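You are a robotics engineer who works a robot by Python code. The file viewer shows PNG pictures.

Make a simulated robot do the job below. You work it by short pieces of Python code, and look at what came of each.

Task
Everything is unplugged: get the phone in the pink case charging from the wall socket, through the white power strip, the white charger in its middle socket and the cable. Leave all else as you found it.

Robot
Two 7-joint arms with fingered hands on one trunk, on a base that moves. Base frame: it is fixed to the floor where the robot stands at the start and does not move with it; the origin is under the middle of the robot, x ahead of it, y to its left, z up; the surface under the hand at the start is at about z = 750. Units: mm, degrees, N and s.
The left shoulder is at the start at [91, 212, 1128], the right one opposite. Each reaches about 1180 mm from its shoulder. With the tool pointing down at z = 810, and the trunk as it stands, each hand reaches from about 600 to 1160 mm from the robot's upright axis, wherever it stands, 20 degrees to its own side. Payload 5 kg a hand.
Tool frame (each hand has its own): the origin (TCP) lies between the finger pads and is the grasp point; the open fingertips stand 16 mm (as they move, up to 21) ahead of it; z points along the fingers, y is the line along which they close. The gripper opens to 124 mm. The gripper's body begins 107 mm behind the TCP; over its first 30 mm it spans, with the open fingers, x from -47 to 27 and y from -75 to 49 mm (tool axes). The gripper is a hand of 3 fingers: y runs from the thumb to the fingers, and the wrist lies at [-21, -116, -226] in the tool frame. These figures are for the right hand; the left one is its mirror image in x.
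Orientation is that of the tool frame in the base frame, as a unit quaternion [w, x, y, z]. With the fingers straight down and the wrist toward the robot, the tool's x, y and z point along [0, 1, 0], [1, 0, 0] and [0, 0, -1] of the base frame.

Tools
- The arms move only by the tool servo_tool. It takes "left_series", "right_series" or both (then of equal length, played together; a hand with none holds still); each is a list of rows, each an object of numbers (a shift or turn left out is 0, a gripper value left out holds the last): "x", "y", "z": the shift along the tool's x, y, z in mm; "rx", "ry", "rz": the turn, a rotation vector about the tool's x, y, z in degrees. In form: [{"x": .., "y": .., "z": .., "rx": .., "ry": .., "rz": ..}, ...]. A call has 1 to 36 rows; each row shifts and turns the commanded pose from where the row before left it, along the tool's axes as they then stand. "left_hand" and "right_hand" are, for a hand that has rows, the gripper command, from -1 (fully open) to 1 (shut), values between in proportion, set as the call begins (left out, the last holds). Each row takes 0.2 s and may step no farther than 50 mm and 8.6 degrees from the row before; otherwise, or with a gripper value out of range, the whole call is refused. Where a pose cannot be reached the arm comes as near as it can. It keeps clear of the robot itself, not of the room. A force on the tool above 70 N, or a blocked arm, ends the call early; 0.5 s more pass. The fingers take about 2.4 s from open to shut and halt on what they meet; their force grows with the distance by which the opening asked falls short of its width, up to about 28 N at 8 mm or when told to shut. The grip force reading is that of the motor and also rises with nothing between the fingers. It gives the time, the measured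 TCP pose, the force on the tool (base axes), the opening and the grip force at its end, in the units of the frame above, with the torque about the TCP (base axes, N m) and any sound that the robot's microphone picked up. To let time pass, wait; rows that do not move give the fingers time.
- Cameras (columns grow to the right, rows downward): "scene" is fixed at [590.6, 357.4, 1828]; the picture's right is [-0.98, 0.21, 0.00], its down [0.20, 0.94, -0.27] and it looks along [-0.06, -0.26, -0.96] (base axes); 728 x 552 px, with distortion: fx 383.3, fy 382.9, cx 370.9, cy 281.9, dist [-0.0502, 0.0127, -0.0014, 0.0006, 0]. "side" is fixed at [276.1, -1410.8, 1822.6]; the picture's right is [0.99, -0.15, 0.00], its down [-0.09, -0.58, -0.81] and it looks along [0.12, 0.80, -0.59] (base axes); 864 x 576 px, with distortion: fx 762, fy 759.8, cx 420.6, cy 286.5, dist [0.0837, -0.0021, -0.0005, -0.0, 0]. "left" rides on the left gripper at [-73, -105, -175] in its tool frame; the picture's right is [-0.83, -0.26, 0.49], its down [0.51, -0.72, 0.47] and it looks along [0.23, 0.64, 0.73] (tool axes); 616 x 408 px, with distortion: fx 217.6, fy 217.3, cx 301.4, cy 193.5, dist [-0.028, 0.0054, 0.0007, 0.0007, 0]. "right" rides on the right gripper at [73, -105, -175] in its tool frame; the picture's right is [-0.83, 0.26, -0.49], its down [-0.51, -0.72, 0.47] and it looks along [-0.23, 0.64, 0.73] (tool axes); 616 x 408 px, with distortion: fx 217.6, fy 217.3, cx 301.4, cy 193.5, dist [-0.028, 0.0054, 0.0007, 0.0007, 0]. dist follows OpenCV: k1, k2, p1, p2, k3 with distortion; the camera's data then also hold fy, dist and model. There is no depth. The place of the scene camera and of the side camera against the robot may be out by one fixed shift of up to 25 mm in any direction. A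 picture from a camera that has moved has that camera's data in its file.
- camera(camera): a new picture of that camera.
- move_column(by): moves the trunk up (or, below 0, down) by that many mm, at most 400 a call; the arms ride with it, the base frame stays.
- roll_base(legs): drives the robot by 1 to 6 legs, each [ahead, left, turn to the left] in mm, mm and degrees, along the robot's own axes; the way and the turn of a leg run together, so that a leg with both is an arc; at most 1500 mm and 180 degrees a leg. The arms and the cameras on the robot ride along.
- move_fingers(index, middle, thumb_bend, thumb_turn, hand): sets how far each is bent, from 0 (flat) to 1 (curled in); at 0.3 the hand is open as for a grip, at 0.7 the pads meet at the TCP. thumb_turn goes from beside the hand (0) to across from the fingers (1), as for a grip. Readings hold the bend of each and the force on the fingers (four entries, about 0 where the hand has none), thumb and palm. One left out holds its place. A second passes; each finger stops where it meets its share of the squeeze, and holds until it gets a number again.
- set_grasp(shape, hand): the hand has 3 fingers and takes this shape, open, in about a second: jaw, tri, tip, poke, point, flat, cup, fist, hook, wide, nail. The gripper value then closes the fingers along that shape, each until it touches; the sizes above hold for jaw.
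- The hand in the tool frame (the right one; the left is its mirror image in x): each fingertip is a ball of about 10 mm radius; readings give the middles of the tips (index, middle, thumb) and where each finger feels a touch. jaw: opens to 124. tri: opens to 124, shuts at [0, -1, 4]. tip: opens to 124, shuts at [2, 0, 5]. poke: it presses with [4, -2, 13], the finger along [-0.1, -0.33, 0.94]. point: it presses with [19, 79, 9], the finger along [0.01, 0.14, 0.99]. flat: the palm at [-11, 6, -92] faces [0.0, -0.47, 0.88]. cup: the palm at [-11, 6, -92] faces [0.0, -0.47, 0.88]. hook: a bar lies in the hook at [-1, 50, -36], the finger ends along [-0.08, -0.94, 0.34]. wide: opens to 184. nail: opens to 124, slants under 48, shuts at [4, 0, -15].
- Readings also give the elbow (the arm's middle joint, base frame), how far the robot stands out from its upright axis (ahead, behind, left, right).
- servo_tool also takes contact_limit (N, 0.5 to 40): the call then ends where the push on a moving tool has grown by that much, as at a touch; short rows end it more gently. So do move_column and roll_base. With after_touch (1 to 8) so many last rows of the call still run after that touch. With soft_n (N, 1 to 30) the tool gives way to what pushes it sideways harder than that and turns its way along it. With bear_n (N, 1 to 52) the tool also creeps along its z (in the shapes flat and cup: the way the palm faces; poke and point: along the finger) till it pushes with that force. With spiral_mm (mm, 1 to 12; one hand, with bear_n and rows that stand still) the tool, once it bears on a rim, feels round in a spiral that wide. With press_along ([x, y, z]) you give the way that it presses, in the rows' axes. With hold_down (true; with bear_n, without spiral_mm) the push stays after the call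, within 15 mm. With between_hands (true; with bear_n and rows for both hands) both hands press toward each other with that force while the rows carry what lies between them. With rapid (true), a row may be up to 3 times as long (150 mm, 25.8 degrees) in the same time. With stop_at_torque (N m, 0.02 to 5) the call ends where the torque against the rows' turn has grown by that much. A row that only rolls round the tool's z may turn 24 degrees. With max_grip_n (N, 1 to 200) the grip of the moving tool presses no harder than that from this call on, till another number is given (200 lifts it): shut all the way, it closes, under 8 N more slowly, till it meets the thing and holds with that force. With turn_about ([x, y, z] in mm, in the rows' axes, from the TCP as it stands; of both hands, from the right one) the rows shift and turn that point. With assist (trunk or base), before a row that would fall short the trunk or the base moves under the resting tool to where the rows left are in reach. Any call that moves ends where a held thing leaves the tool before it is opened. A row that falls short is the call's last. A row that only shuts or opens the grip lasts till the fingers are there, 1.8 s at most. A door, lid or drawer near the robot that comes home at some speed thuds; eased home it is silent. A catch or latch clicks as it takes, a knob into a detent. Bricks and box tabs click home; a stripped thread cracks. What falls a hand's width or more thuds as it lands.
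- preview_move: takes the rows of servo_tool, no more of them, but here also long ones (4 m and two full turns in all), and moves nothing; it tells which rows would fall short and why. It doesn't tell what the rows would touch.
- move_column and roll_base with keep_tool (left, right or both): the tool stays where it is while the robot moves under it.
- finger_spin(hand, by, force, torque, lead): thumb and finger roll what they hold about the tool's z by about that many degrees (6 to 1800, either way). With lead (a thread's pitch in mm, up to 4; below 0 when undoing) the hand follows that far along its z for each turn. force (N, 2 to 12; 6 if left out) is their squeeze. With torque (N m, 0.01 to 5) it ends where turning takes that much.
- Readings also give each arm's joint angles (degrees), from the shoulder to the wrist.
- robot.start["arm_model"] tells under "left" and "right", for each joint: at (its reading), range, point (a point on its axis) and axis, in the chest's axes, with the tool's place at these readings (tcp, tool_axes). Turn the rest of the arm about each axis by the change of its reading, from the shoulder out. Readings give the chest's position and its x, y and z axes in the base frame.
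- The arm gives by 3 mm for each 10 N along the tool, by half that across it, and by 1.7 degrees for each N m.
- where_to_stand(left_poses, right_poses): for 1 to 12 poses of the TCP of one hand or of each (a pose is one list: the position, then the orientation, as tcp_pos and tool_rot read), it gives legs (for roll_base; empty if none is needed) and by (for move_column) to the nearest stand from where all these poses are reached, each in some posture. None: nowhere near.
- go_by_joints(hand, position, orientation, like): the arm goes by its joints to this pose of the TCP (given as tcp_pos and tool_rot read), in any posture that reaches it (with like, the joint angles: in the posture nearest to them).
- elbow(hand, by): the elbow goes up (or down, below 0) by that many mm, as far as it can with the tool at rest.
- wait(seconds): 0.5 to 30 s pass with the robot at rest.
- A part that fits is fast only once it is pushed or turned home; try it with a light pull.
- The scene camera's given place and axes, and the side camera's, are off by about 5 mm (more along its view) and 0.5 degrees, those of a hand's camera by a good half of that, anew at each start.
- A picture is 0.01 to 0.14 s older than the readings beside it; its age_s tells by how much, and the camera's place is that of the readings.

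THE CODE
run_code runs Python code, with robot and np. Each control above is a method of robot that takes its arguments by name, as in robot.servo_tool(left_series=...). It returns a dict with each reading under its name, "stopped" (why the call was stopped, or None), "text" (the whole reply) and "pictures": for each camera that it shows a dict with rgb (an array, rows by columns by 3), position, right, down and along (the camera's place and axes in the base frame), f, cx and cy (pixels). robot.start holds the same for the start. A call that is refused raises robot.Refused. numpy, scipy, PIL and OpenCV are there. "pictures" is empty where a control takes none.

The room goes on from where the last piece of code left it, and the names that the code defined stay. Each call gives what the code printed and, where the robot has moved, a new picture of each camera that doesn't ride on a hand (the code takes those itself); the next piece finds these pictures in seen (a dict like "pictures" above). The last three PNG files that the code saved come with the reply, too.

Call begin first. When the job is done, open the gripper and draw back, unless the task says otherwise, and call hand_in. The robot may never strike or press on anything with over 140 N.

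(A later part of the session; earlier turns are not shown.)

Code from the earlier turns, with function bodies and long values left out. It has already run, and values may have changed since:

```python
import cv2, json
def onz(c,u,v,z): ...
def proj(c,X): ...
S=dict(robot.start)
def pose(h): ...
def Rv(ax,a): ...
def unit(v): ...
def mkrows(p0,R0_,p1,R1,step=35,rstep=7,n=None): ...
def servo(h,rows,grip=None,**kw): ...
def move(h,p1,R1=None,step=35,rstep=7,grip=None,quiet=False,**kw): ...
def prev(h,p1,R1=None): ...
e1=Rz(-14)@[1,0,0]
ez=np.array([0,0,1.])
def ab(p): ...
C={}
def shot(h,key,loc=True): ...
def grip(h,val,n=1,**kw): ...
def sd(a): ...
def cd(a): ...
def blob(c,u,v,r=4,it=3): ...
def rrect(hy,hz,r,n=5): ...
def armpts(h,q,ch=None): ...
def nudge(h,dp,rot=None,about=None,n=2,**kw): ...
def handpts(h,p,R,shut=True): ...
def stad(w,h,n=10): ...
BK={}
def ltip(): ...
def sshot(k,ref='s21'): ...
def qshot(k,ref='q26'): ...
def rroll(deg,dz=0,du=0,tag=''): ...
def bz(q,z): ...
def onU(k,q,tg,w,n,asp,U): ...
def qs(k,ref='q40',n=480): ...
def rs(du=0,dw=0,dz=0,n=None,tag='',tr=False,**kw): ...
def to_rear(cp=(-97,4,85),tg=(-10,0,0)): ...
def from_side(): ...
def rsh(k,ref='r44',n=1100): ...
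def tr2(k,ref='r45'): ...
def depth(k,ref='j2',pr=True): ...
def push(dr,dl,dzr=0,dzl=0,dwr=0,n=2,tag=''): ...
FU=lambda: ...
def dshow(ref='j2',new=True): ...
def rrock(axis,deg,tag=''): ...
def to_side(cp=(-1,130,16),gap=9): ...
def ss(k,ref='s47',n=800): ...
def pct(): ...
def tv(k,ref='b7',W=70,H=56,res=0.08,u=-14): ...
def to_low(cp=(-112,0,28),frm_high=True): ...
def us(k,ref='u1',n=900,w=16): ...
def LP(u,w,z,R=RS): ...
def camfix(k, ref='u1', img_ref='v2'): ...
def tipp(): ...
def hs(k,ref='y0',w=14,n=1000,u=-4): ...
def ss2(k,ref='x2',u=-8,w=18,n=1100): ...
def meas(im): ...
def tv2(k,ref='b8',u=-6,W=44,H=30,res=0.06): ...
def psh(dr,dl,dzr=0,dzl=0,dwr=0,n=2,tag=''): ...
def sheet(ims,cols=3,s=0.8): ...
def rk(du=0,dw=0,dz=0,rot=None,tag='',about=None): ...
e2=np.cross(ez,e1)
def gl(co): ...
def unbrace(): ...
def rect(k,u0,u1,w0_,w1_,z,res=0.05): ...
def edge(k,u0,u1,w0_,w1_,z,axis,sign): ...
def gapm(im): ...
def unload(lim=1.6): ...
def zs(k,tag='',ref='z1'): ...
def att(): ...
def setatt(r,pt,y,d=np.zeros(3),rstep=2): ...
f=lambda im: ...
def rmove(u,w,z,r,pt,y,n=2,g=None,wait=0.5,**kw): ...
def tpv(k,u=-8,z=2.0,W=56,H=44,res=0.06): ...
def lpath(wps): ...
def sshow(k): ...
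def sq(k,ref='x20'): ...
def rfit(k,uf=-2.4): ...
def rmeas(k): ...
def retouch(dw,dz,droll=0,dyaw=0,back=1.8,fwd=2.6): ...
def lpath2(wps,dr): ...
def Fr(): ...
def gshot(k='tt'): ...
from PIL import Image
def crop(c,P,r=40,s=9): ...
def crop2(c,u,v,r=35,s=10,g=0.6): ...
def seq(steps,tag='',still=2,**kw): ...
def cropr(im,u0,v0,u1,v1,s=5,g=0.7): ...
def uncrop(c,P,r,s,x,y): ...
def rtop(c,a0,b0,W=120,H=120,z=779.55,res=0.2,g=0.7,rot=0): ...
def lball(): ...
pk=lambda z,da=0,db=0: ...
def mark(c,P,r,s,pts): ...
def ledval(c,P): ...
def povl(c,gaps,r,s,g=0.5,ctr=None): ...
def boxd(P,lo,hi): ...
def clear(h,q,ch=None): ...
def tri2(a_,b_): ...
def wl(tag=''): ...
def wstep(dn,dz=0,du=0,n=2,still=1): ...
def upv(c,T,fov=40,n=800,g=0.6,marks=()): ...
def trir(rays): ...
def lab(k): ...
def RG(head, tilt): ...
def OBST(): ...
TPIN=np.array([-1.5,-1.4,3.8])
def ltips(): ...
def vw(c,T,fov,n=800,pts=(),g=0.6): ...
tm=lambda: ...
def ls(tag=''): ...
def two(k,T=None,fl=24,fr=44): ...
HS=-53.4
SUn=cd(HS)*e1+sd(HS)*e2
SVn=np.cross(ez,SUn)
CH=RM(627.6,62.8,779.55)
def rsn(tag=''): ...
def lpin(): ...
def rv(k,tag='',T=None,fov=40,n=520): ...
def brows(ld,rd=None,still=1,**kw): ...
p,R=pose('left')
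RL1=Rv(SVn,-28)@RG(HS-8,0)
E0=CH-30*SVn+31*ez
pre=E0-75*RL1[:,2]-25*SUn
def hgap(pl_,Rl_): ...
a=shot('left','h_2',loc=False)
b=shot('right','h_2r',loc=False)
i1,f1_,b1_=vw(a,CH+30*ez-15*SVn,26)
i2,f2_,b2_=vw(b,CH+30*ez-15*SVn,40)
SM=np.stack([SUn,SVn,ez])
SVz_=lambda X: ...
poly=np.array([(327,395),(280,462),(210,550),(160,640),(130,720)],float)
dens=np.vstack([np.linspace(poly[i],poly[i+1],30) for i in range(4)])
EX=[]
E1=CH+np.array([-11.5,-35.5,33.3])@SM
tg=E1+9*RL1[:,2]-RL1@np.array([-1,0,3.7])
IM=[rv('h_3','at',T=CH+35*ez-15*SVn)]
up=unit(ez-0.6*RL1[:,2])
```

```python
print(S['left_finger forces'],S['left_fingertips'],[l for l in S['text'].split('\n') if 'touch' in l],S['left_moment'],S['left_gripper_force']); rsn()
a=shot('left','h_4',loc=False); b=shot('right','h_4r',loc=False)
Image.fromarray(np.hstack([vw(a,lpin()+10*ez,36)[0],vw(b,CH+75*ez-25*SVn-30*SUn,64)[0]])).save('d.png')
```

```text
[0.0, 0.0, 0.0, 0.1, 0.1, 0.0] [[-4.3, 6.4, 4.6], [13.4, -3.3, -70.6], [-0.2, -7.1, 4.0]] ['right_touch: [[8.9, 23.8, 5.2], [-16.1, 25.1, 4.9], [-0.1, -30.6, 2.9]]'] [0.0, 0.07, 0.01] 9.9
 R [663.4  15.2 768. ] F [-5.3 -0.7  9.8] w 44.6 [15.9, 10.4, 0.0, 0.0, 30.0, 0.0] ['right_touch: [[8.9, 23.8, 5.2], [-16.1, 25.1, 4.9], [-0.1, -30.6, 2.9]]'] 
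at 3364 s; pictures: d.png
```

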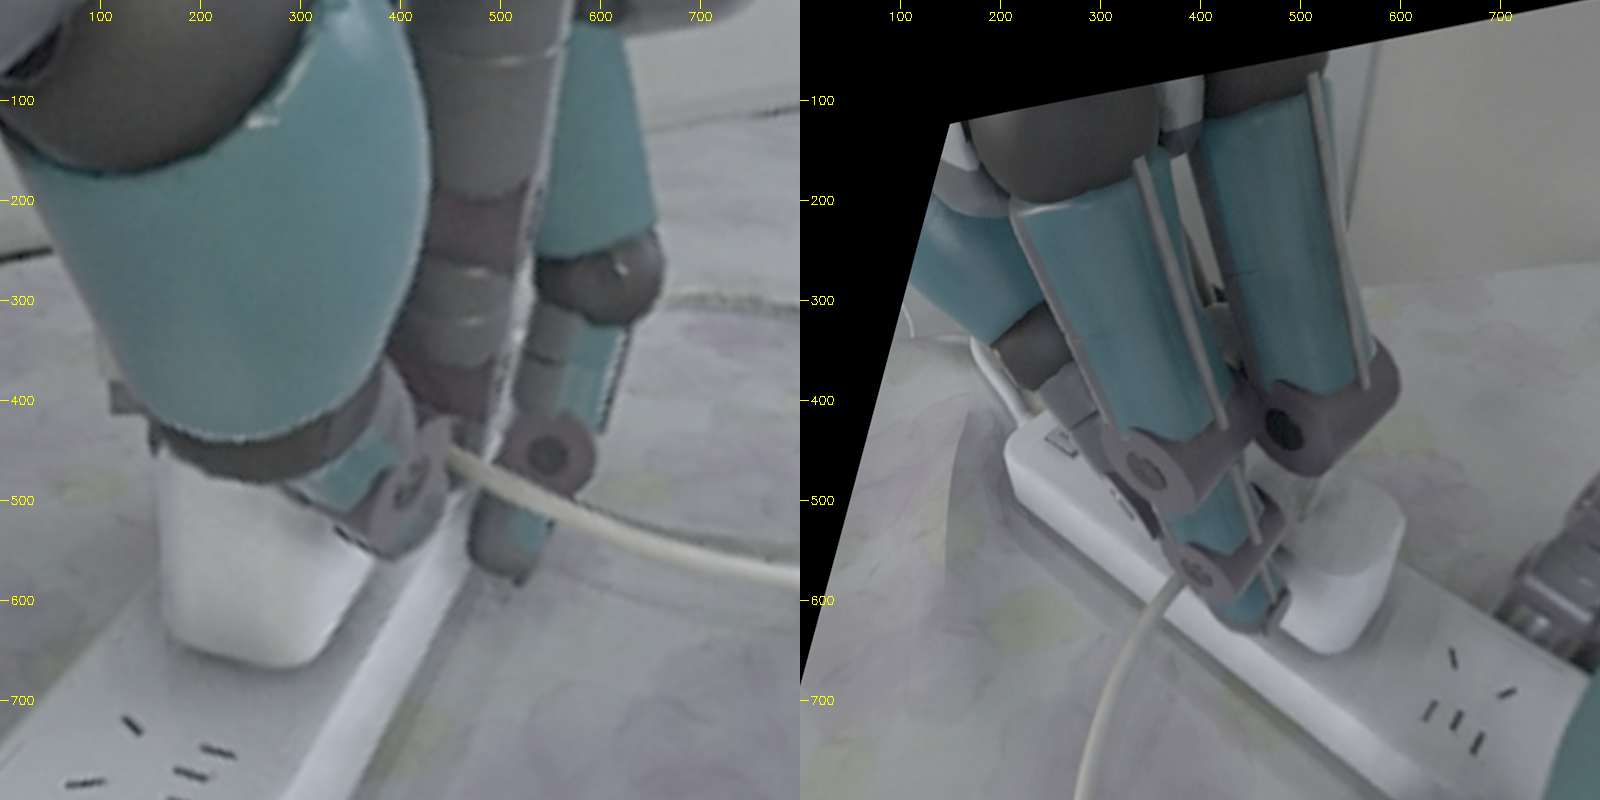

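```python
grip('left',1.0,1,max_grip_n=24); ls('sq'); IM=[]
for i in range(6):
    brows([1.8*ez+0.3*SVn+0.3*SUn]*2,[-0.6*ez]*2,still=0); ls('l%d'%i); F=np.linalg.norm(S['left_ft_force']); IM.append(rv('h_3','F%.1f'%F,T=CH+35*ez-15*SVn))
    if F>24 or F<3 or S['stopped']: break
rsn()
while len(IM)%3: IM.append(np.zeros_like(IM[0]))
Image.fromarray(np.vstack([np.hstack(IM[i:i+3]) for i in range(0,len(IM),3)])).save('d.png')
```

```text
sq pin [592.1  50.9 821.1] F [ 5.4  0.6 -8.5] w 0.0 0.1 0.0 [-5.0, 3.6, 4.6] [0.3, -6.1, 3.9] [] 
l0 pin [592.9  50.5 822.5] F [  4.1   0.3 -10.1] w 0.0 0.0 0.0 [-3.6, 3.5, 5.3] [0.3, -6.1, 3.9] [] 
l1 pin [593.8  51.7 825. ] F [  4.6  -1.4 -10.9] w 0.0 0.0 0.1 [-3.6, 3.5, 5.3] [0.1, -7.3, 3.4] [] 
l2 pin [593.1  50.6 828.5] F [  5.8  -2.5 -14.3] w 0.0 0.0 0.0 [-3.6, 3.5, 5.3] [0.1, -7.3, 3.4] [] 
l3 pin [594.5  50.5 829.4] F [  6.3  -1.  -16. ] w 0.0 0.0 0.0 [-3.6, 3.5, 5.3] [0.1, -7.3, 3.4] [] 
l4 pin [596.4  49.  833.7] F [  7.1  -3.  -21.1] w 0.0 0.0 0.0 [-3.4, 3.5, 4.6] [0.1, -7.3, 3.4] [] 
l5 pin [597.   48.5 835.7] F [  7.9  -4.6 -22.8] w 0.0 0.0 0.0 [-3.4, 3.5, 4.6] [0.1, -7.3, 3.4] [] 
 R [664.7  15.6 770.6] F [-7.2  0.9 28.6] w 43.9 [18.7, 10.3, 0.1, 0.0, 34.1, 0.0] ['right_touch: [[8.1, 23.7, 4.8], [-15.2, 22.8, 4.1], [2.3, -30.2, 3.5]]'] 
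at 3371 s; pictures: scene, side, d.png
```

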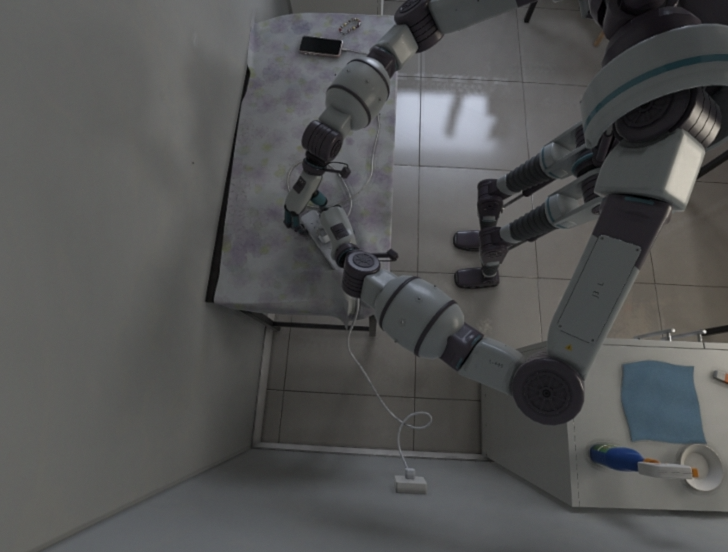

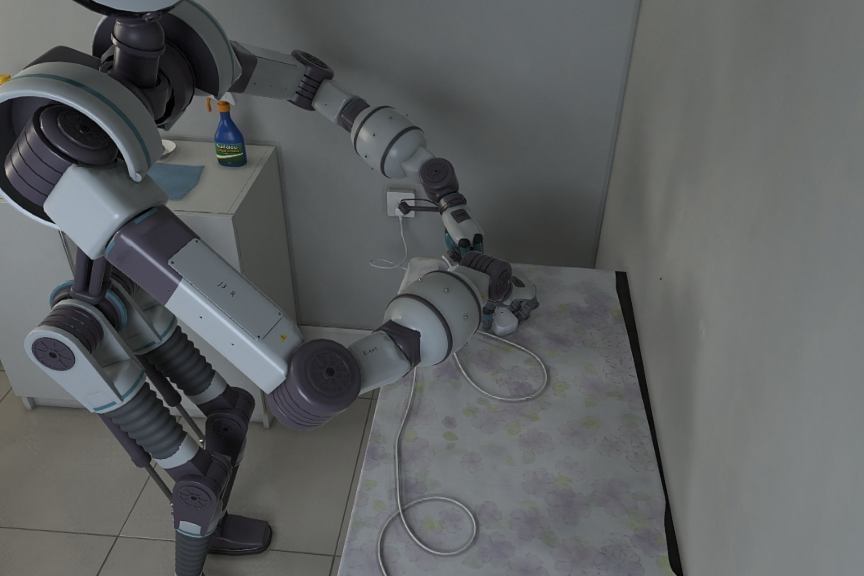

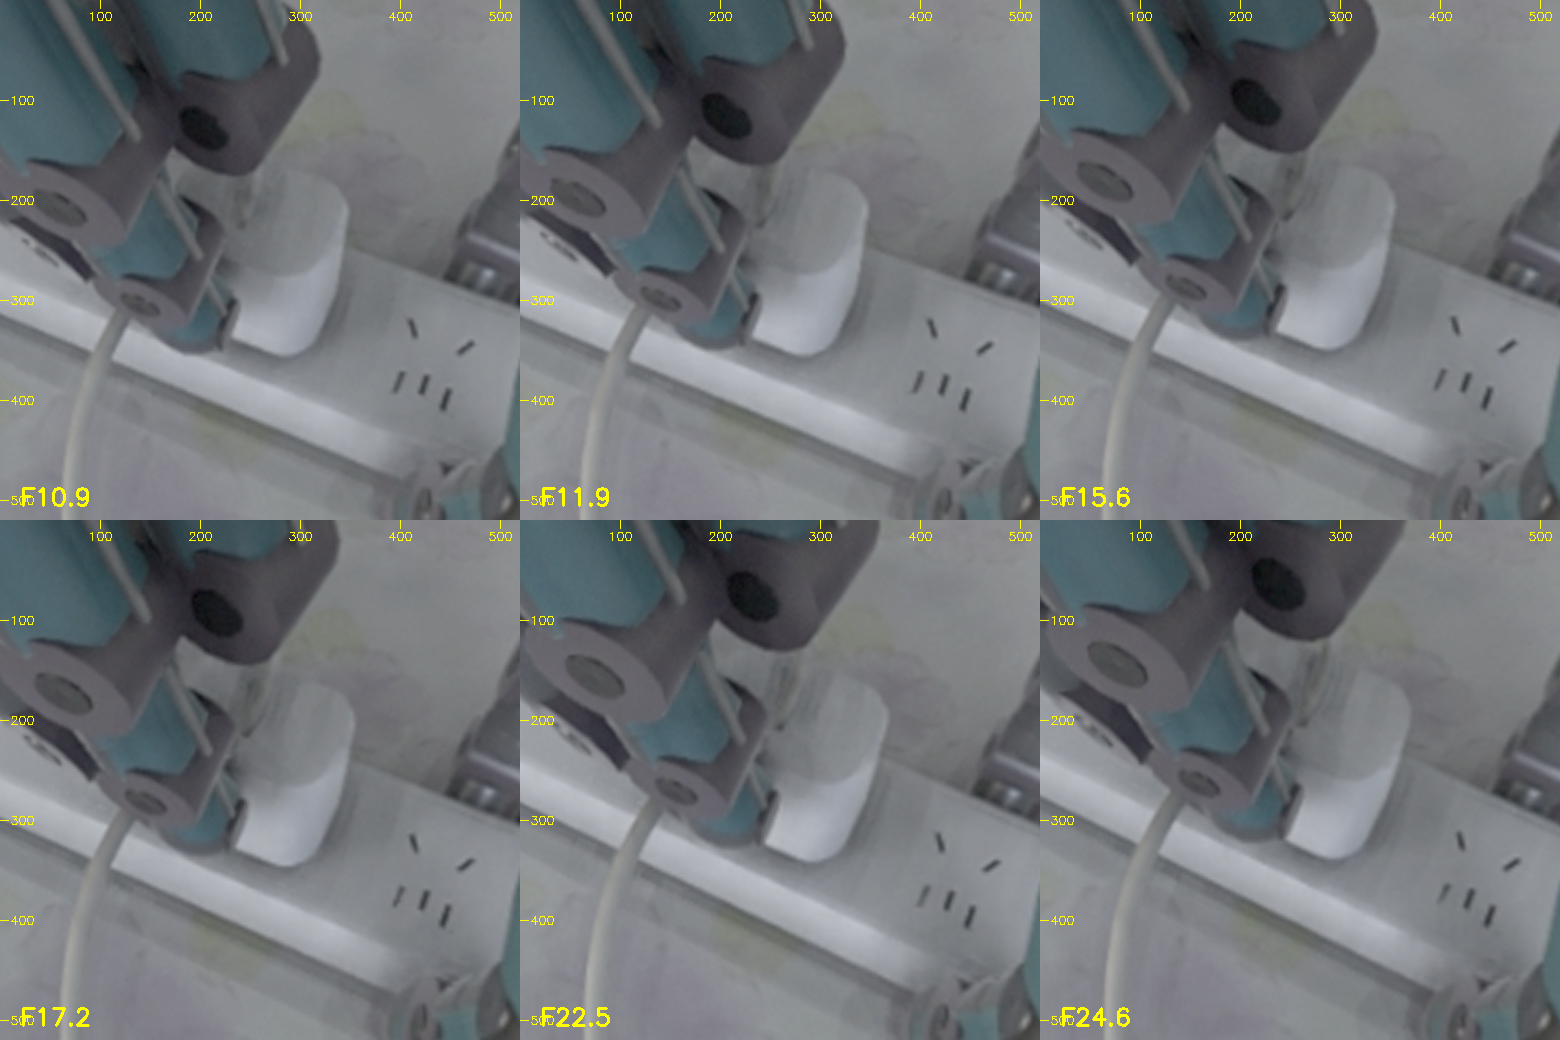

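```python
brows([-6.5*ez-1.0*SVn]*4,[1.7*ez]*4,still=0); ls('low'); rsn()
grip('left',0.62,2)
p,R=pose('left'); rows=mkrows(p,R,p-40*R[:,2]-12*SVn,R,20,8)+mkrows(p-40*R[:,2]-12*SVn,R,p-90*R[:,2]-25*SVn-15*SUn+15*ez,R,30,8); servo('left',rows+[{'x':0.}]); ls('out')
a=shot('left','h_5',loc=False); b=shot('right','h_5r',loc=False)
i1,f1_,b1_=vw(a,CH+55*ez-10*SVn,28); i2,f2_,b2_=vw(b,CH+55*ez-10*SVn,44)
Image.fromarray(np.hstack([i1,i2])).save('d.png')
```

```text
low pin [590.9  47.4 819.9] F [-1.6  1.3  0.6] w 0.0 0.0 0.1 [-3.4, 3.5, 4.6] [0.1, -7.3, 3.4] [] 
 R [662.4  15.6 768.9] F [-1.7  1.2 10.9] w 43.6 [16.8, 22.2, 0.0, 0.1, 30.7, 0.0] ['right_touch: [[7.9, 24.2, 5.2], [-18.0, 25.2, 7.9], [0.4, -29.2, 3.8]]'] 
out pin [538.1  77.5 912.9] F [ 0.7 -0.8  0.3] w 23.9 0.0 0.1 [-2.6, 20.7, 5.3] [0.0, -23.5, 4.2] [] 
at 3376 s; pictures: scene, side, d.png
```

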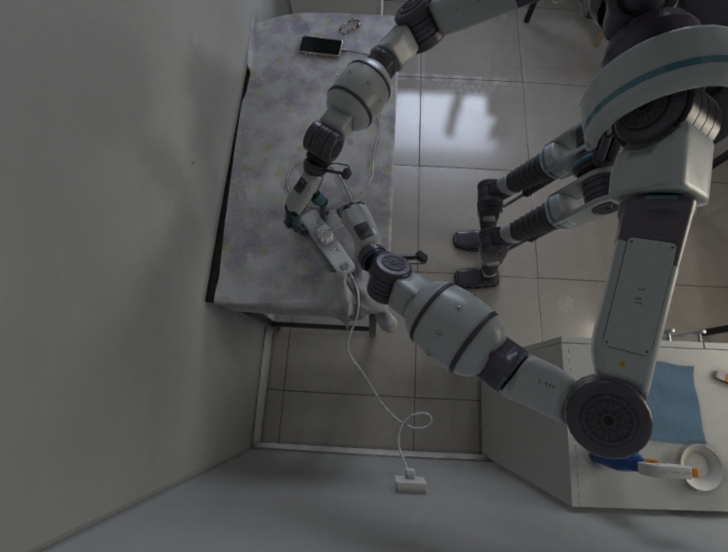

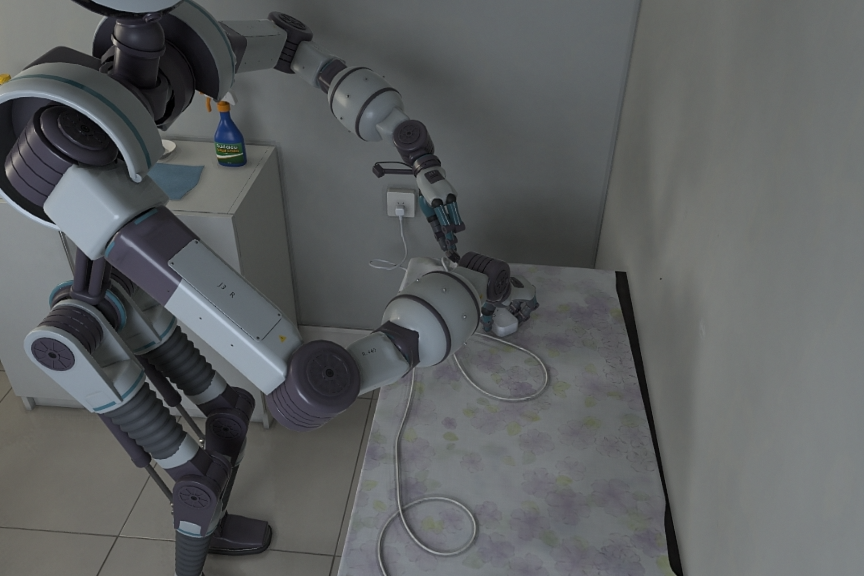

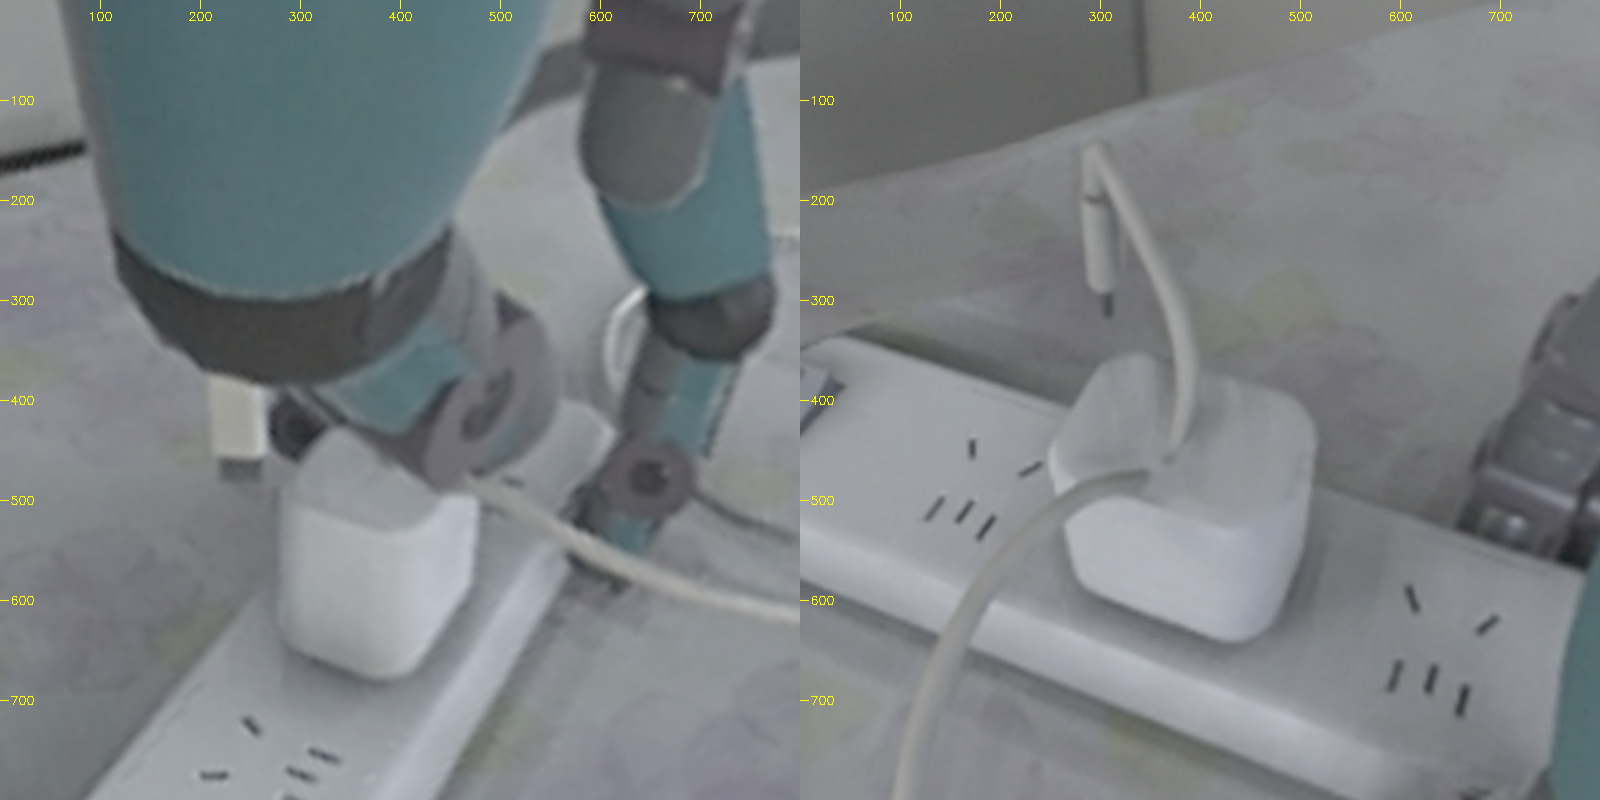

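```python
Xb,r1_=trir([b1_(240,460),b2_(303,291)]); Xt,r2_=trir([b1_(242,477),b2_(307,316)]); print(SVz_(Xb),r1_,SVz_(Xt),r2_,ab(Xb).round(1))
nudge('right',2.5*ez,n=2); rsn()
PG=Xb+14*ez; RI=RG(-20,22); print('gap',hgap(PG-RI@TPIN,RI))
p,R=pose('left'); w1=PG-RI@TPIN-60*RI[:,2]+10*ez
rows=mkrows(p,R,w1,RI,30,8.4)+mkrows(w1,RI,PG-RI@TPIN-28*RI[:,2],RI,20,8); servo('left',rows,0.68); ls('pre')
a=shot('left','h_6',loc=False); b=shot('right','h_6r',loc=False); pts=[Xb,Xb+27.3*ez]+ltips()
i1,f1_,b1_=vw(a,PG,22,pts=pts); i2,f2_,b2_=vw(b,PG,36,pts=pts)
Image.fromarray(np.hstack([i1,i2])).save('d.png')
```

```text
[-27.9  11.7  51.3] [0.2, 0.2] [-27.1  11.6  46.2] [0.8, 0.8] [620.4  92.1 830.9]
 R [662.5  15.2 769.1] F [-1.   2.4  5.5] w 43.4 [18.0, 19.1, 0.0, 0.0, 30.4, 0.0] ['right_touch: [[8.3, 23.7, 4.4], [-16.8, 24.9, 8.1], [0.0, -29.7, 3.8]]'] 
gap 47
pre pin [626.9 101.9 869. ] F [-0.2 -0.6 -0.8] w 19.7 0.1 0.1 [-1.9, 20.1, 4.8] [-0.1, -20.3, 2.9] [] 
at 3379 s; pictures: scene, side, d.png
```

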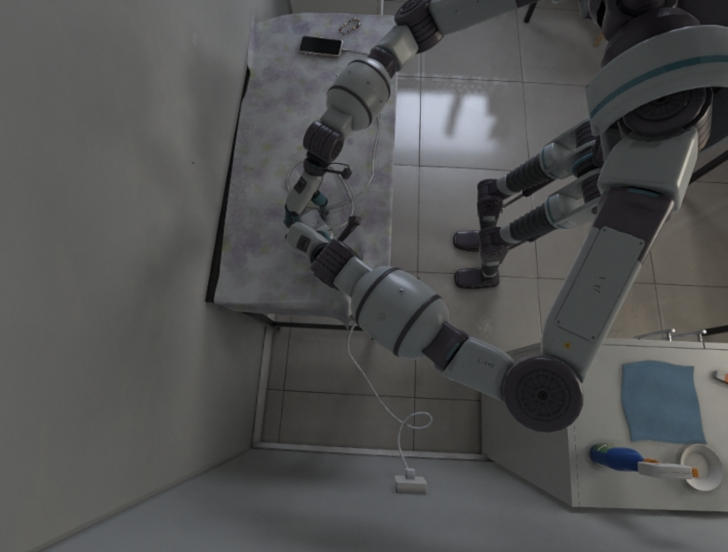

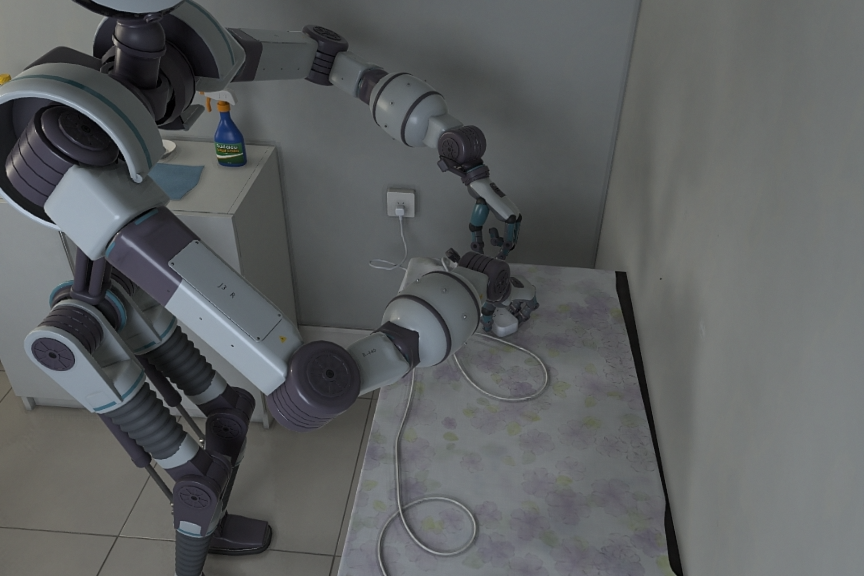

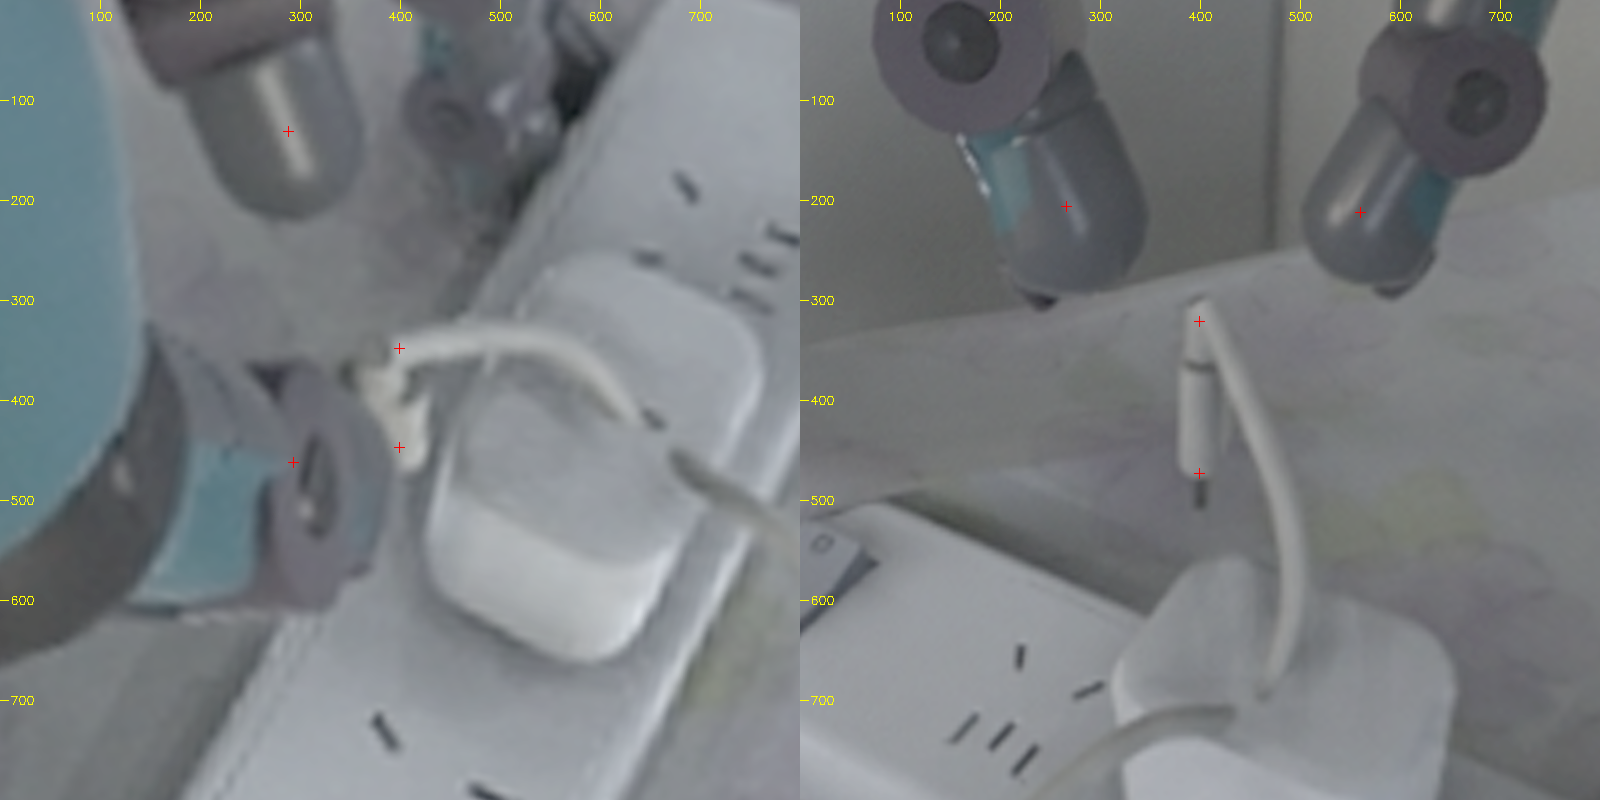

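```python
hd=lambda a_: cd(a_)*e1+sd(a_)*e2
PG=Xb+14.5*ez+1.3*hd(70)+0.6*hd(160)
move('left',PG-RI@np.array([-1.5,-0.5,3.8]),RI,step=10,grip=0.76,quiet=True); err=PG-lpin(); print(ab(err).round(1))
if np.linalg.norm(err)>1.0: nudge('left',err,n=1)
grip('left',1.0,3,max_grip_n=14); ls('shut')
a=shot('left','h_7',loc=False); b=shot('right','h_7r',loc=False); pts=ltips()
i1,f1_,b1_=vw(a,PG-10*ez+12*hd(-110),22,pts=pts); i2,f2_,b2_=vw(b,PG-15*ez+12*hd(-110),30,pts=pts)
Image.fromarray(np.hstack([i1,i2])).save('d.png')
```

```text
[ 0.2 -2.3  0.2]
shut pin [621.6  93.6 845.3] F [ 0.1 -0.7  0.1] w 0.1 13.6 14.4 [-3.2, 9.8, 5.4] [1.1, -10.4, 4.1] ['left_touch: [[-1.8, 2.9, 5.3], -, [-1.6, -1.9, 3.7]]'] 
at 3383 s; pictures: scene, side, d.png
```

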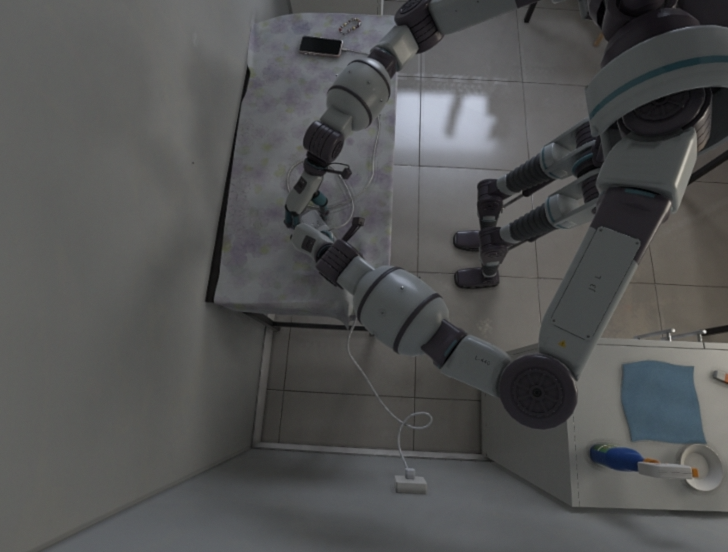

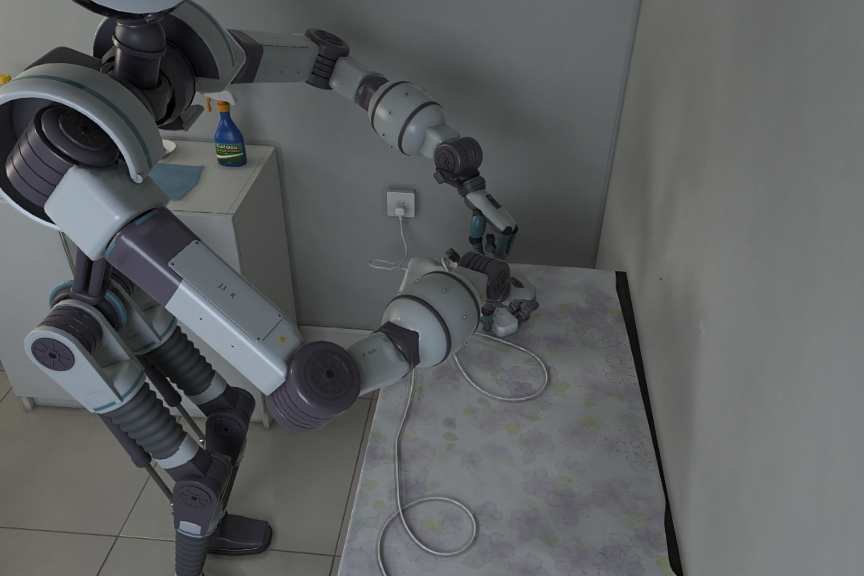

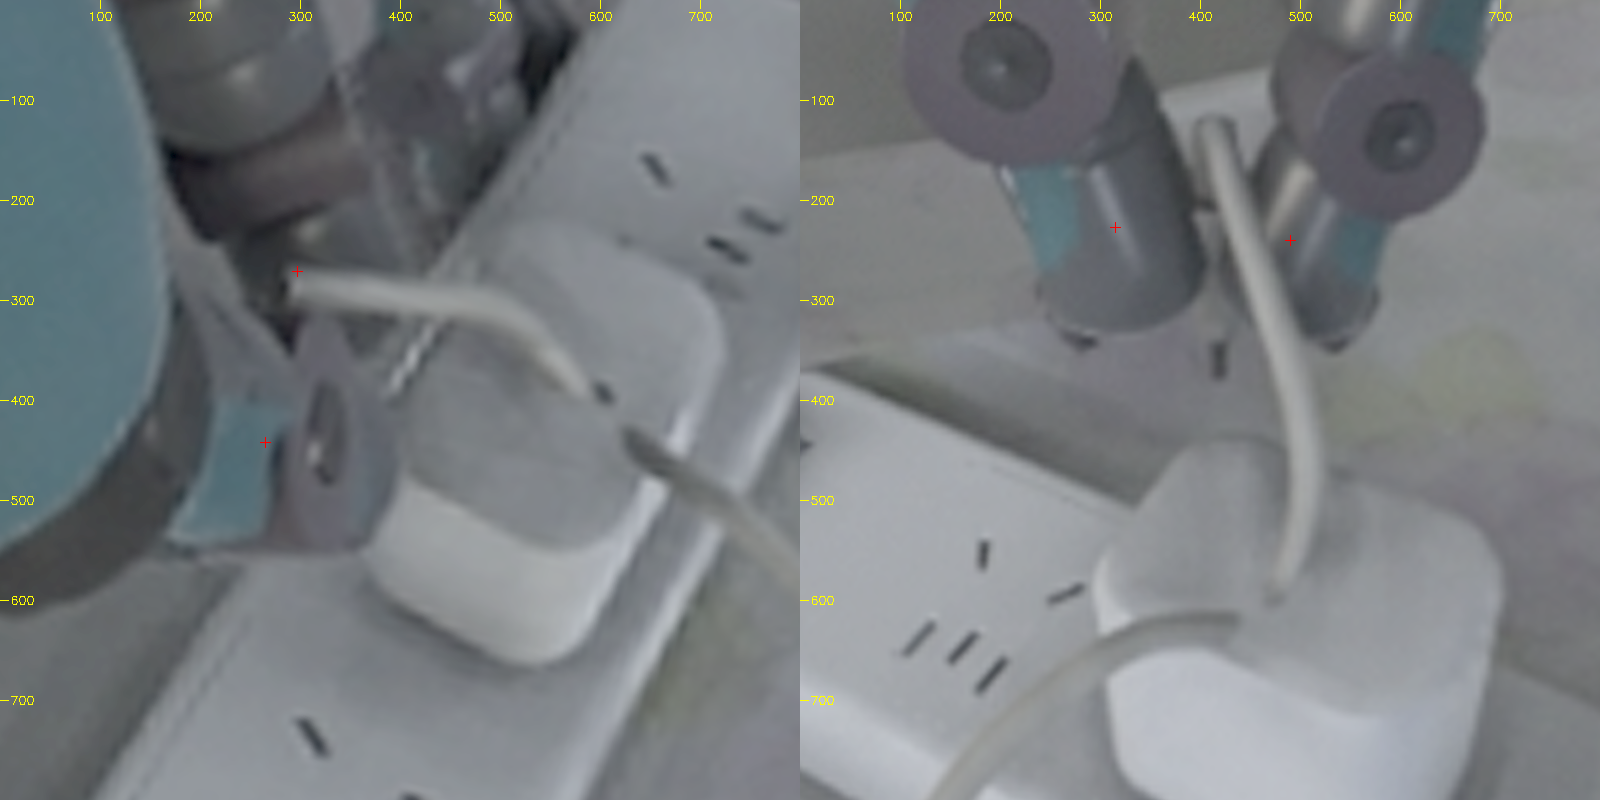

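```python
def srect(c,O,hs,W=56,H=44,res=0.07,g=1.0,lo=None):
    u=hd(hs); v=np.cross(ez,u); n,m=int(H/res),int(W/res); X,Y=np.meshgrid((np.arange(m)-m/2+.5)*res,(n/2-np.arange(n)-.5)*res)
    P=O+X.reshape(-1,1)*u+Y.reshape(-1,1)*v; uv=proj(c,P).reshape(n,m,2).astype(np.float32); im=cv2.remap(c['rgb'],uv[...,0],uv[...,1],cv2.INTER_CUBIC).astype(float)
    a_,b_=np.percentile(im,[2,99.5]); im=np.ascontiguousarray(np.clip((im-a_)/(b_-a_)*255,0,255).astype(np.uint8))
    T=lambda q:np.round((np.array(q)*[1,-1]/res+[m/2-.5,n/2-.5])*8).astype(np.int32)
    cv2.polylines(im,[T(stad(8.4,2.6)[:,[2,1]])],True,(0,255,0),1,cv2.LINE_AA,3); cv2.polylines(im,[T(rrect(20.2,15.4,6)+[0,2.7])],True,(255,255,0),1,cv2.LINE_AA,3)
    for k in range(-20,21,10):
        cv2.putText(im,str(k),(int(m/2+k/res)-6,12),0,0.4,(255,0,0),1); cv2.putText(im,str(k),(2,int(n/2-k/res)+4),0,0.4,(255,0,0),1)
    return im
Xp,r_=trir([b1_(603,393),b2_(472,598)]); print(SVz_(Xp),r_)
def slotsfit(c,guess):
    out=[]
    for uv in guess:
        o,d=b2_(*uv); q=proj(c,o+100*d); q=blob(c,*q); out.append(onz(c,*q,779.55))
    return out
sl=slotsfit(C['h_7r'],[(118,638),(163,648),(191,676),(184,555),(266,594)]); print([SVz_(x).tolist() for x in sl])
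PT=CH+np.array([-7.5,-9.5,42.45])@SM
Image.fromarray(np.hstack([srect(C['h_7'],PT,HS),srect(C['h_7r'],PT,HS)])).save('d.png')
Image.fromarray(srect(C['h_7r'],PT-42.45*ez,HS,W=150,H=70,res=0.12)).save('e.png')
```

```text
[ -4.1 -14.7  43.1] [0.4, 0.4]
[[-59.4, -14.0, 0.0], [-53.0, -12.3, 0.0], [-46.7, -14.1, 0.0], [-60.7, 3.5, 0.0], [-45.5, 3.2, 0.0]]
at 3383 s; pictures: d.png, e.png
```

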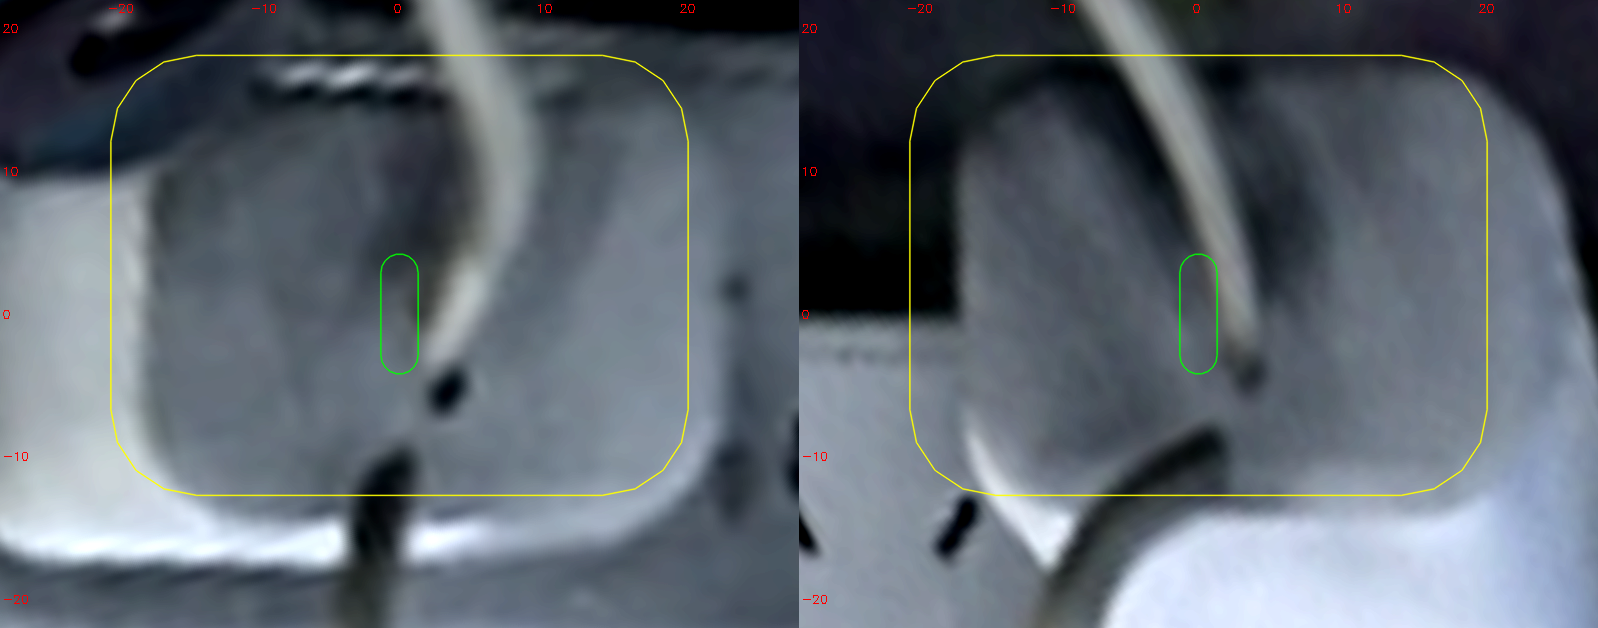

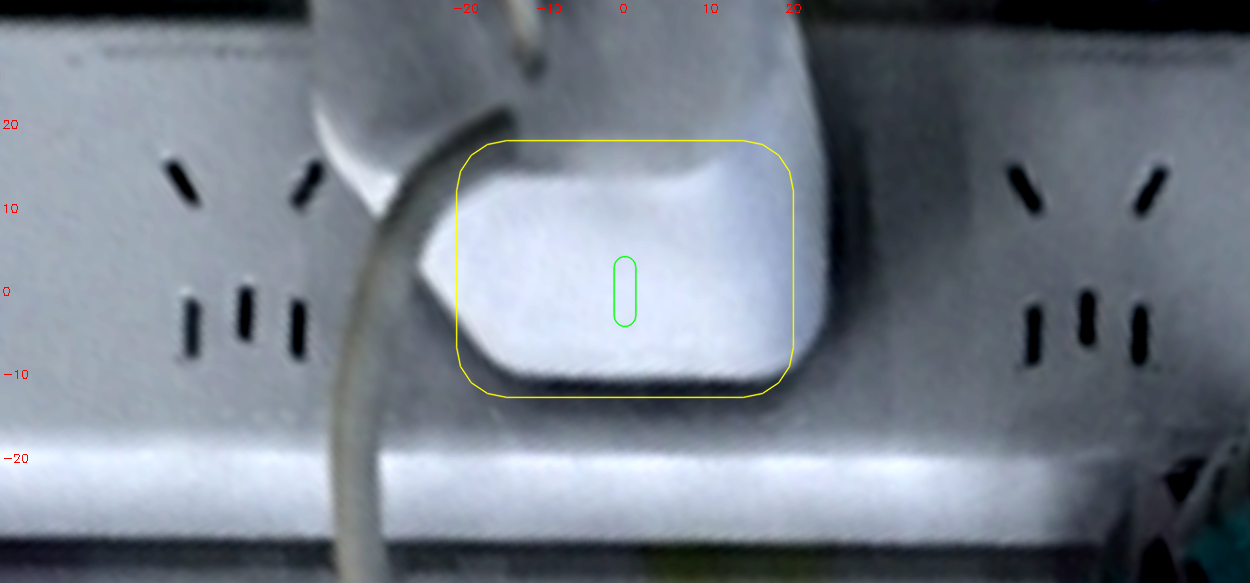

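```python
HS=-53.7; SUn=hd(HS); SVn=np.cross(ez,SUn); TL_=Rv(SVn,-1.4)@Rv(SUn,4.3); BU,BV,BZ=TL_@SUn,TL_@SVn,TL_@ez; BM_=np.stack([BU,BV,BZ])
PO=PT+3.6*SUn-1.1*SVn
o,d=b2_(419,376); X=o+d*(824.0-o[2])/d[2]; p,R=pose('left'); TIPL=R.T@(X-p); print('tip',ab(X).round(1),'pin',ab(lpin()).round(1),TIPL.round(1))
def tipw_():
    p,R=pose('left'); return p+R@TIPL
RJ=TL_@Rv(ez,-13.5)@R
w1=X+8*ez; rows=mkrows(p,R,w1-R@TIPL,R,8,5)+mkrows(w1-R@TIPL,R,PO+9*BZ-RJ@TIPL,RJ,12,5)+mkrows(PO+9*BZ-RJ@TIPL,RJ,PO+4*BZ-RJ@TIPL,RJ,5,5)
servo('left',rows); ls('over'); print((BM_@(tipw_()-PO)).round(1),hgap(*pose('left')))
def zoomv(k,tag='',n=700,w=17,left=False):
    b=shot('left' if left else 'right',k,loc=False); T=PO+6*BZ; dist=np.linalg.norm(T-b['position']); im,fw,bk=upv(b,T,fov=np.degrees(2*np.arctan(w/dist)),n=n,g=1.0)
    im=im.astype(float); a_,b_=np.percentile(im,[0.5,99.8]); im=np.ascontiguousarray((255*np.clip((im-a_)/(b_-a_),0,1)**0.8).astype(np.uint8))
    ring=PO+stad(8.4,2.6)[:,[2,1,0]]@BM_; cv2.polylines(im,[np.round(fw(ring)*8).astype(np.int32)],True,(0,255,0),1,cv2.LINE_AA,3)
    top=PO+np.c_[rrect(19.5,14.7,6)+[0,2.7],np.zeros(20)]@BM_; cv2.polylines(im,[np.round(fw(top)*8).astype(np.int32)],True,(255,255,0),1,cv2.LINE_AA,3)
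    Rk_=pose('left')[1]@RJ.T; t_=tipw_()
    for h_ in (0,6.9): cv2.polylines(im,[np.round(fw(t_+(stad(8.25,2.4)[:,[2,1,0]]+[0,0,h_])@BM_@Rk_.T)*8).astype(np.int32)],True,(255,0,0),1,cv2.LINE_AA,3)
    cv2.putText(im,tag,(20,n-15),0,0.8,(255,255,0),2); BK[k]=(fw,bk); return im
Image.fromarray(np.hstack([zoomv('i_1r',w=22,n=800),zoomv('i_1',w=26,n=800,left=True)])).save('d.png')
```

```text
tip [622.9  91.4 824. ] pin [621.6  93.6 845.3] [ 5.4  1.7 25.1]
over pin [613.   59.3 848.6] F [1.  1.1 2.8] w 0.1 14.7 14.6 [-3.2, 9.8, 5.4] [1.1, -10.4, 4.1] ['left_touch: [[-2.2, 3.3, 5.7], -, [-1.0, -1.9, 4.4]]'] 
[ 1.2 -1.9  5.5] 18
at 3384 s; pictures: scene, side, d.png
```

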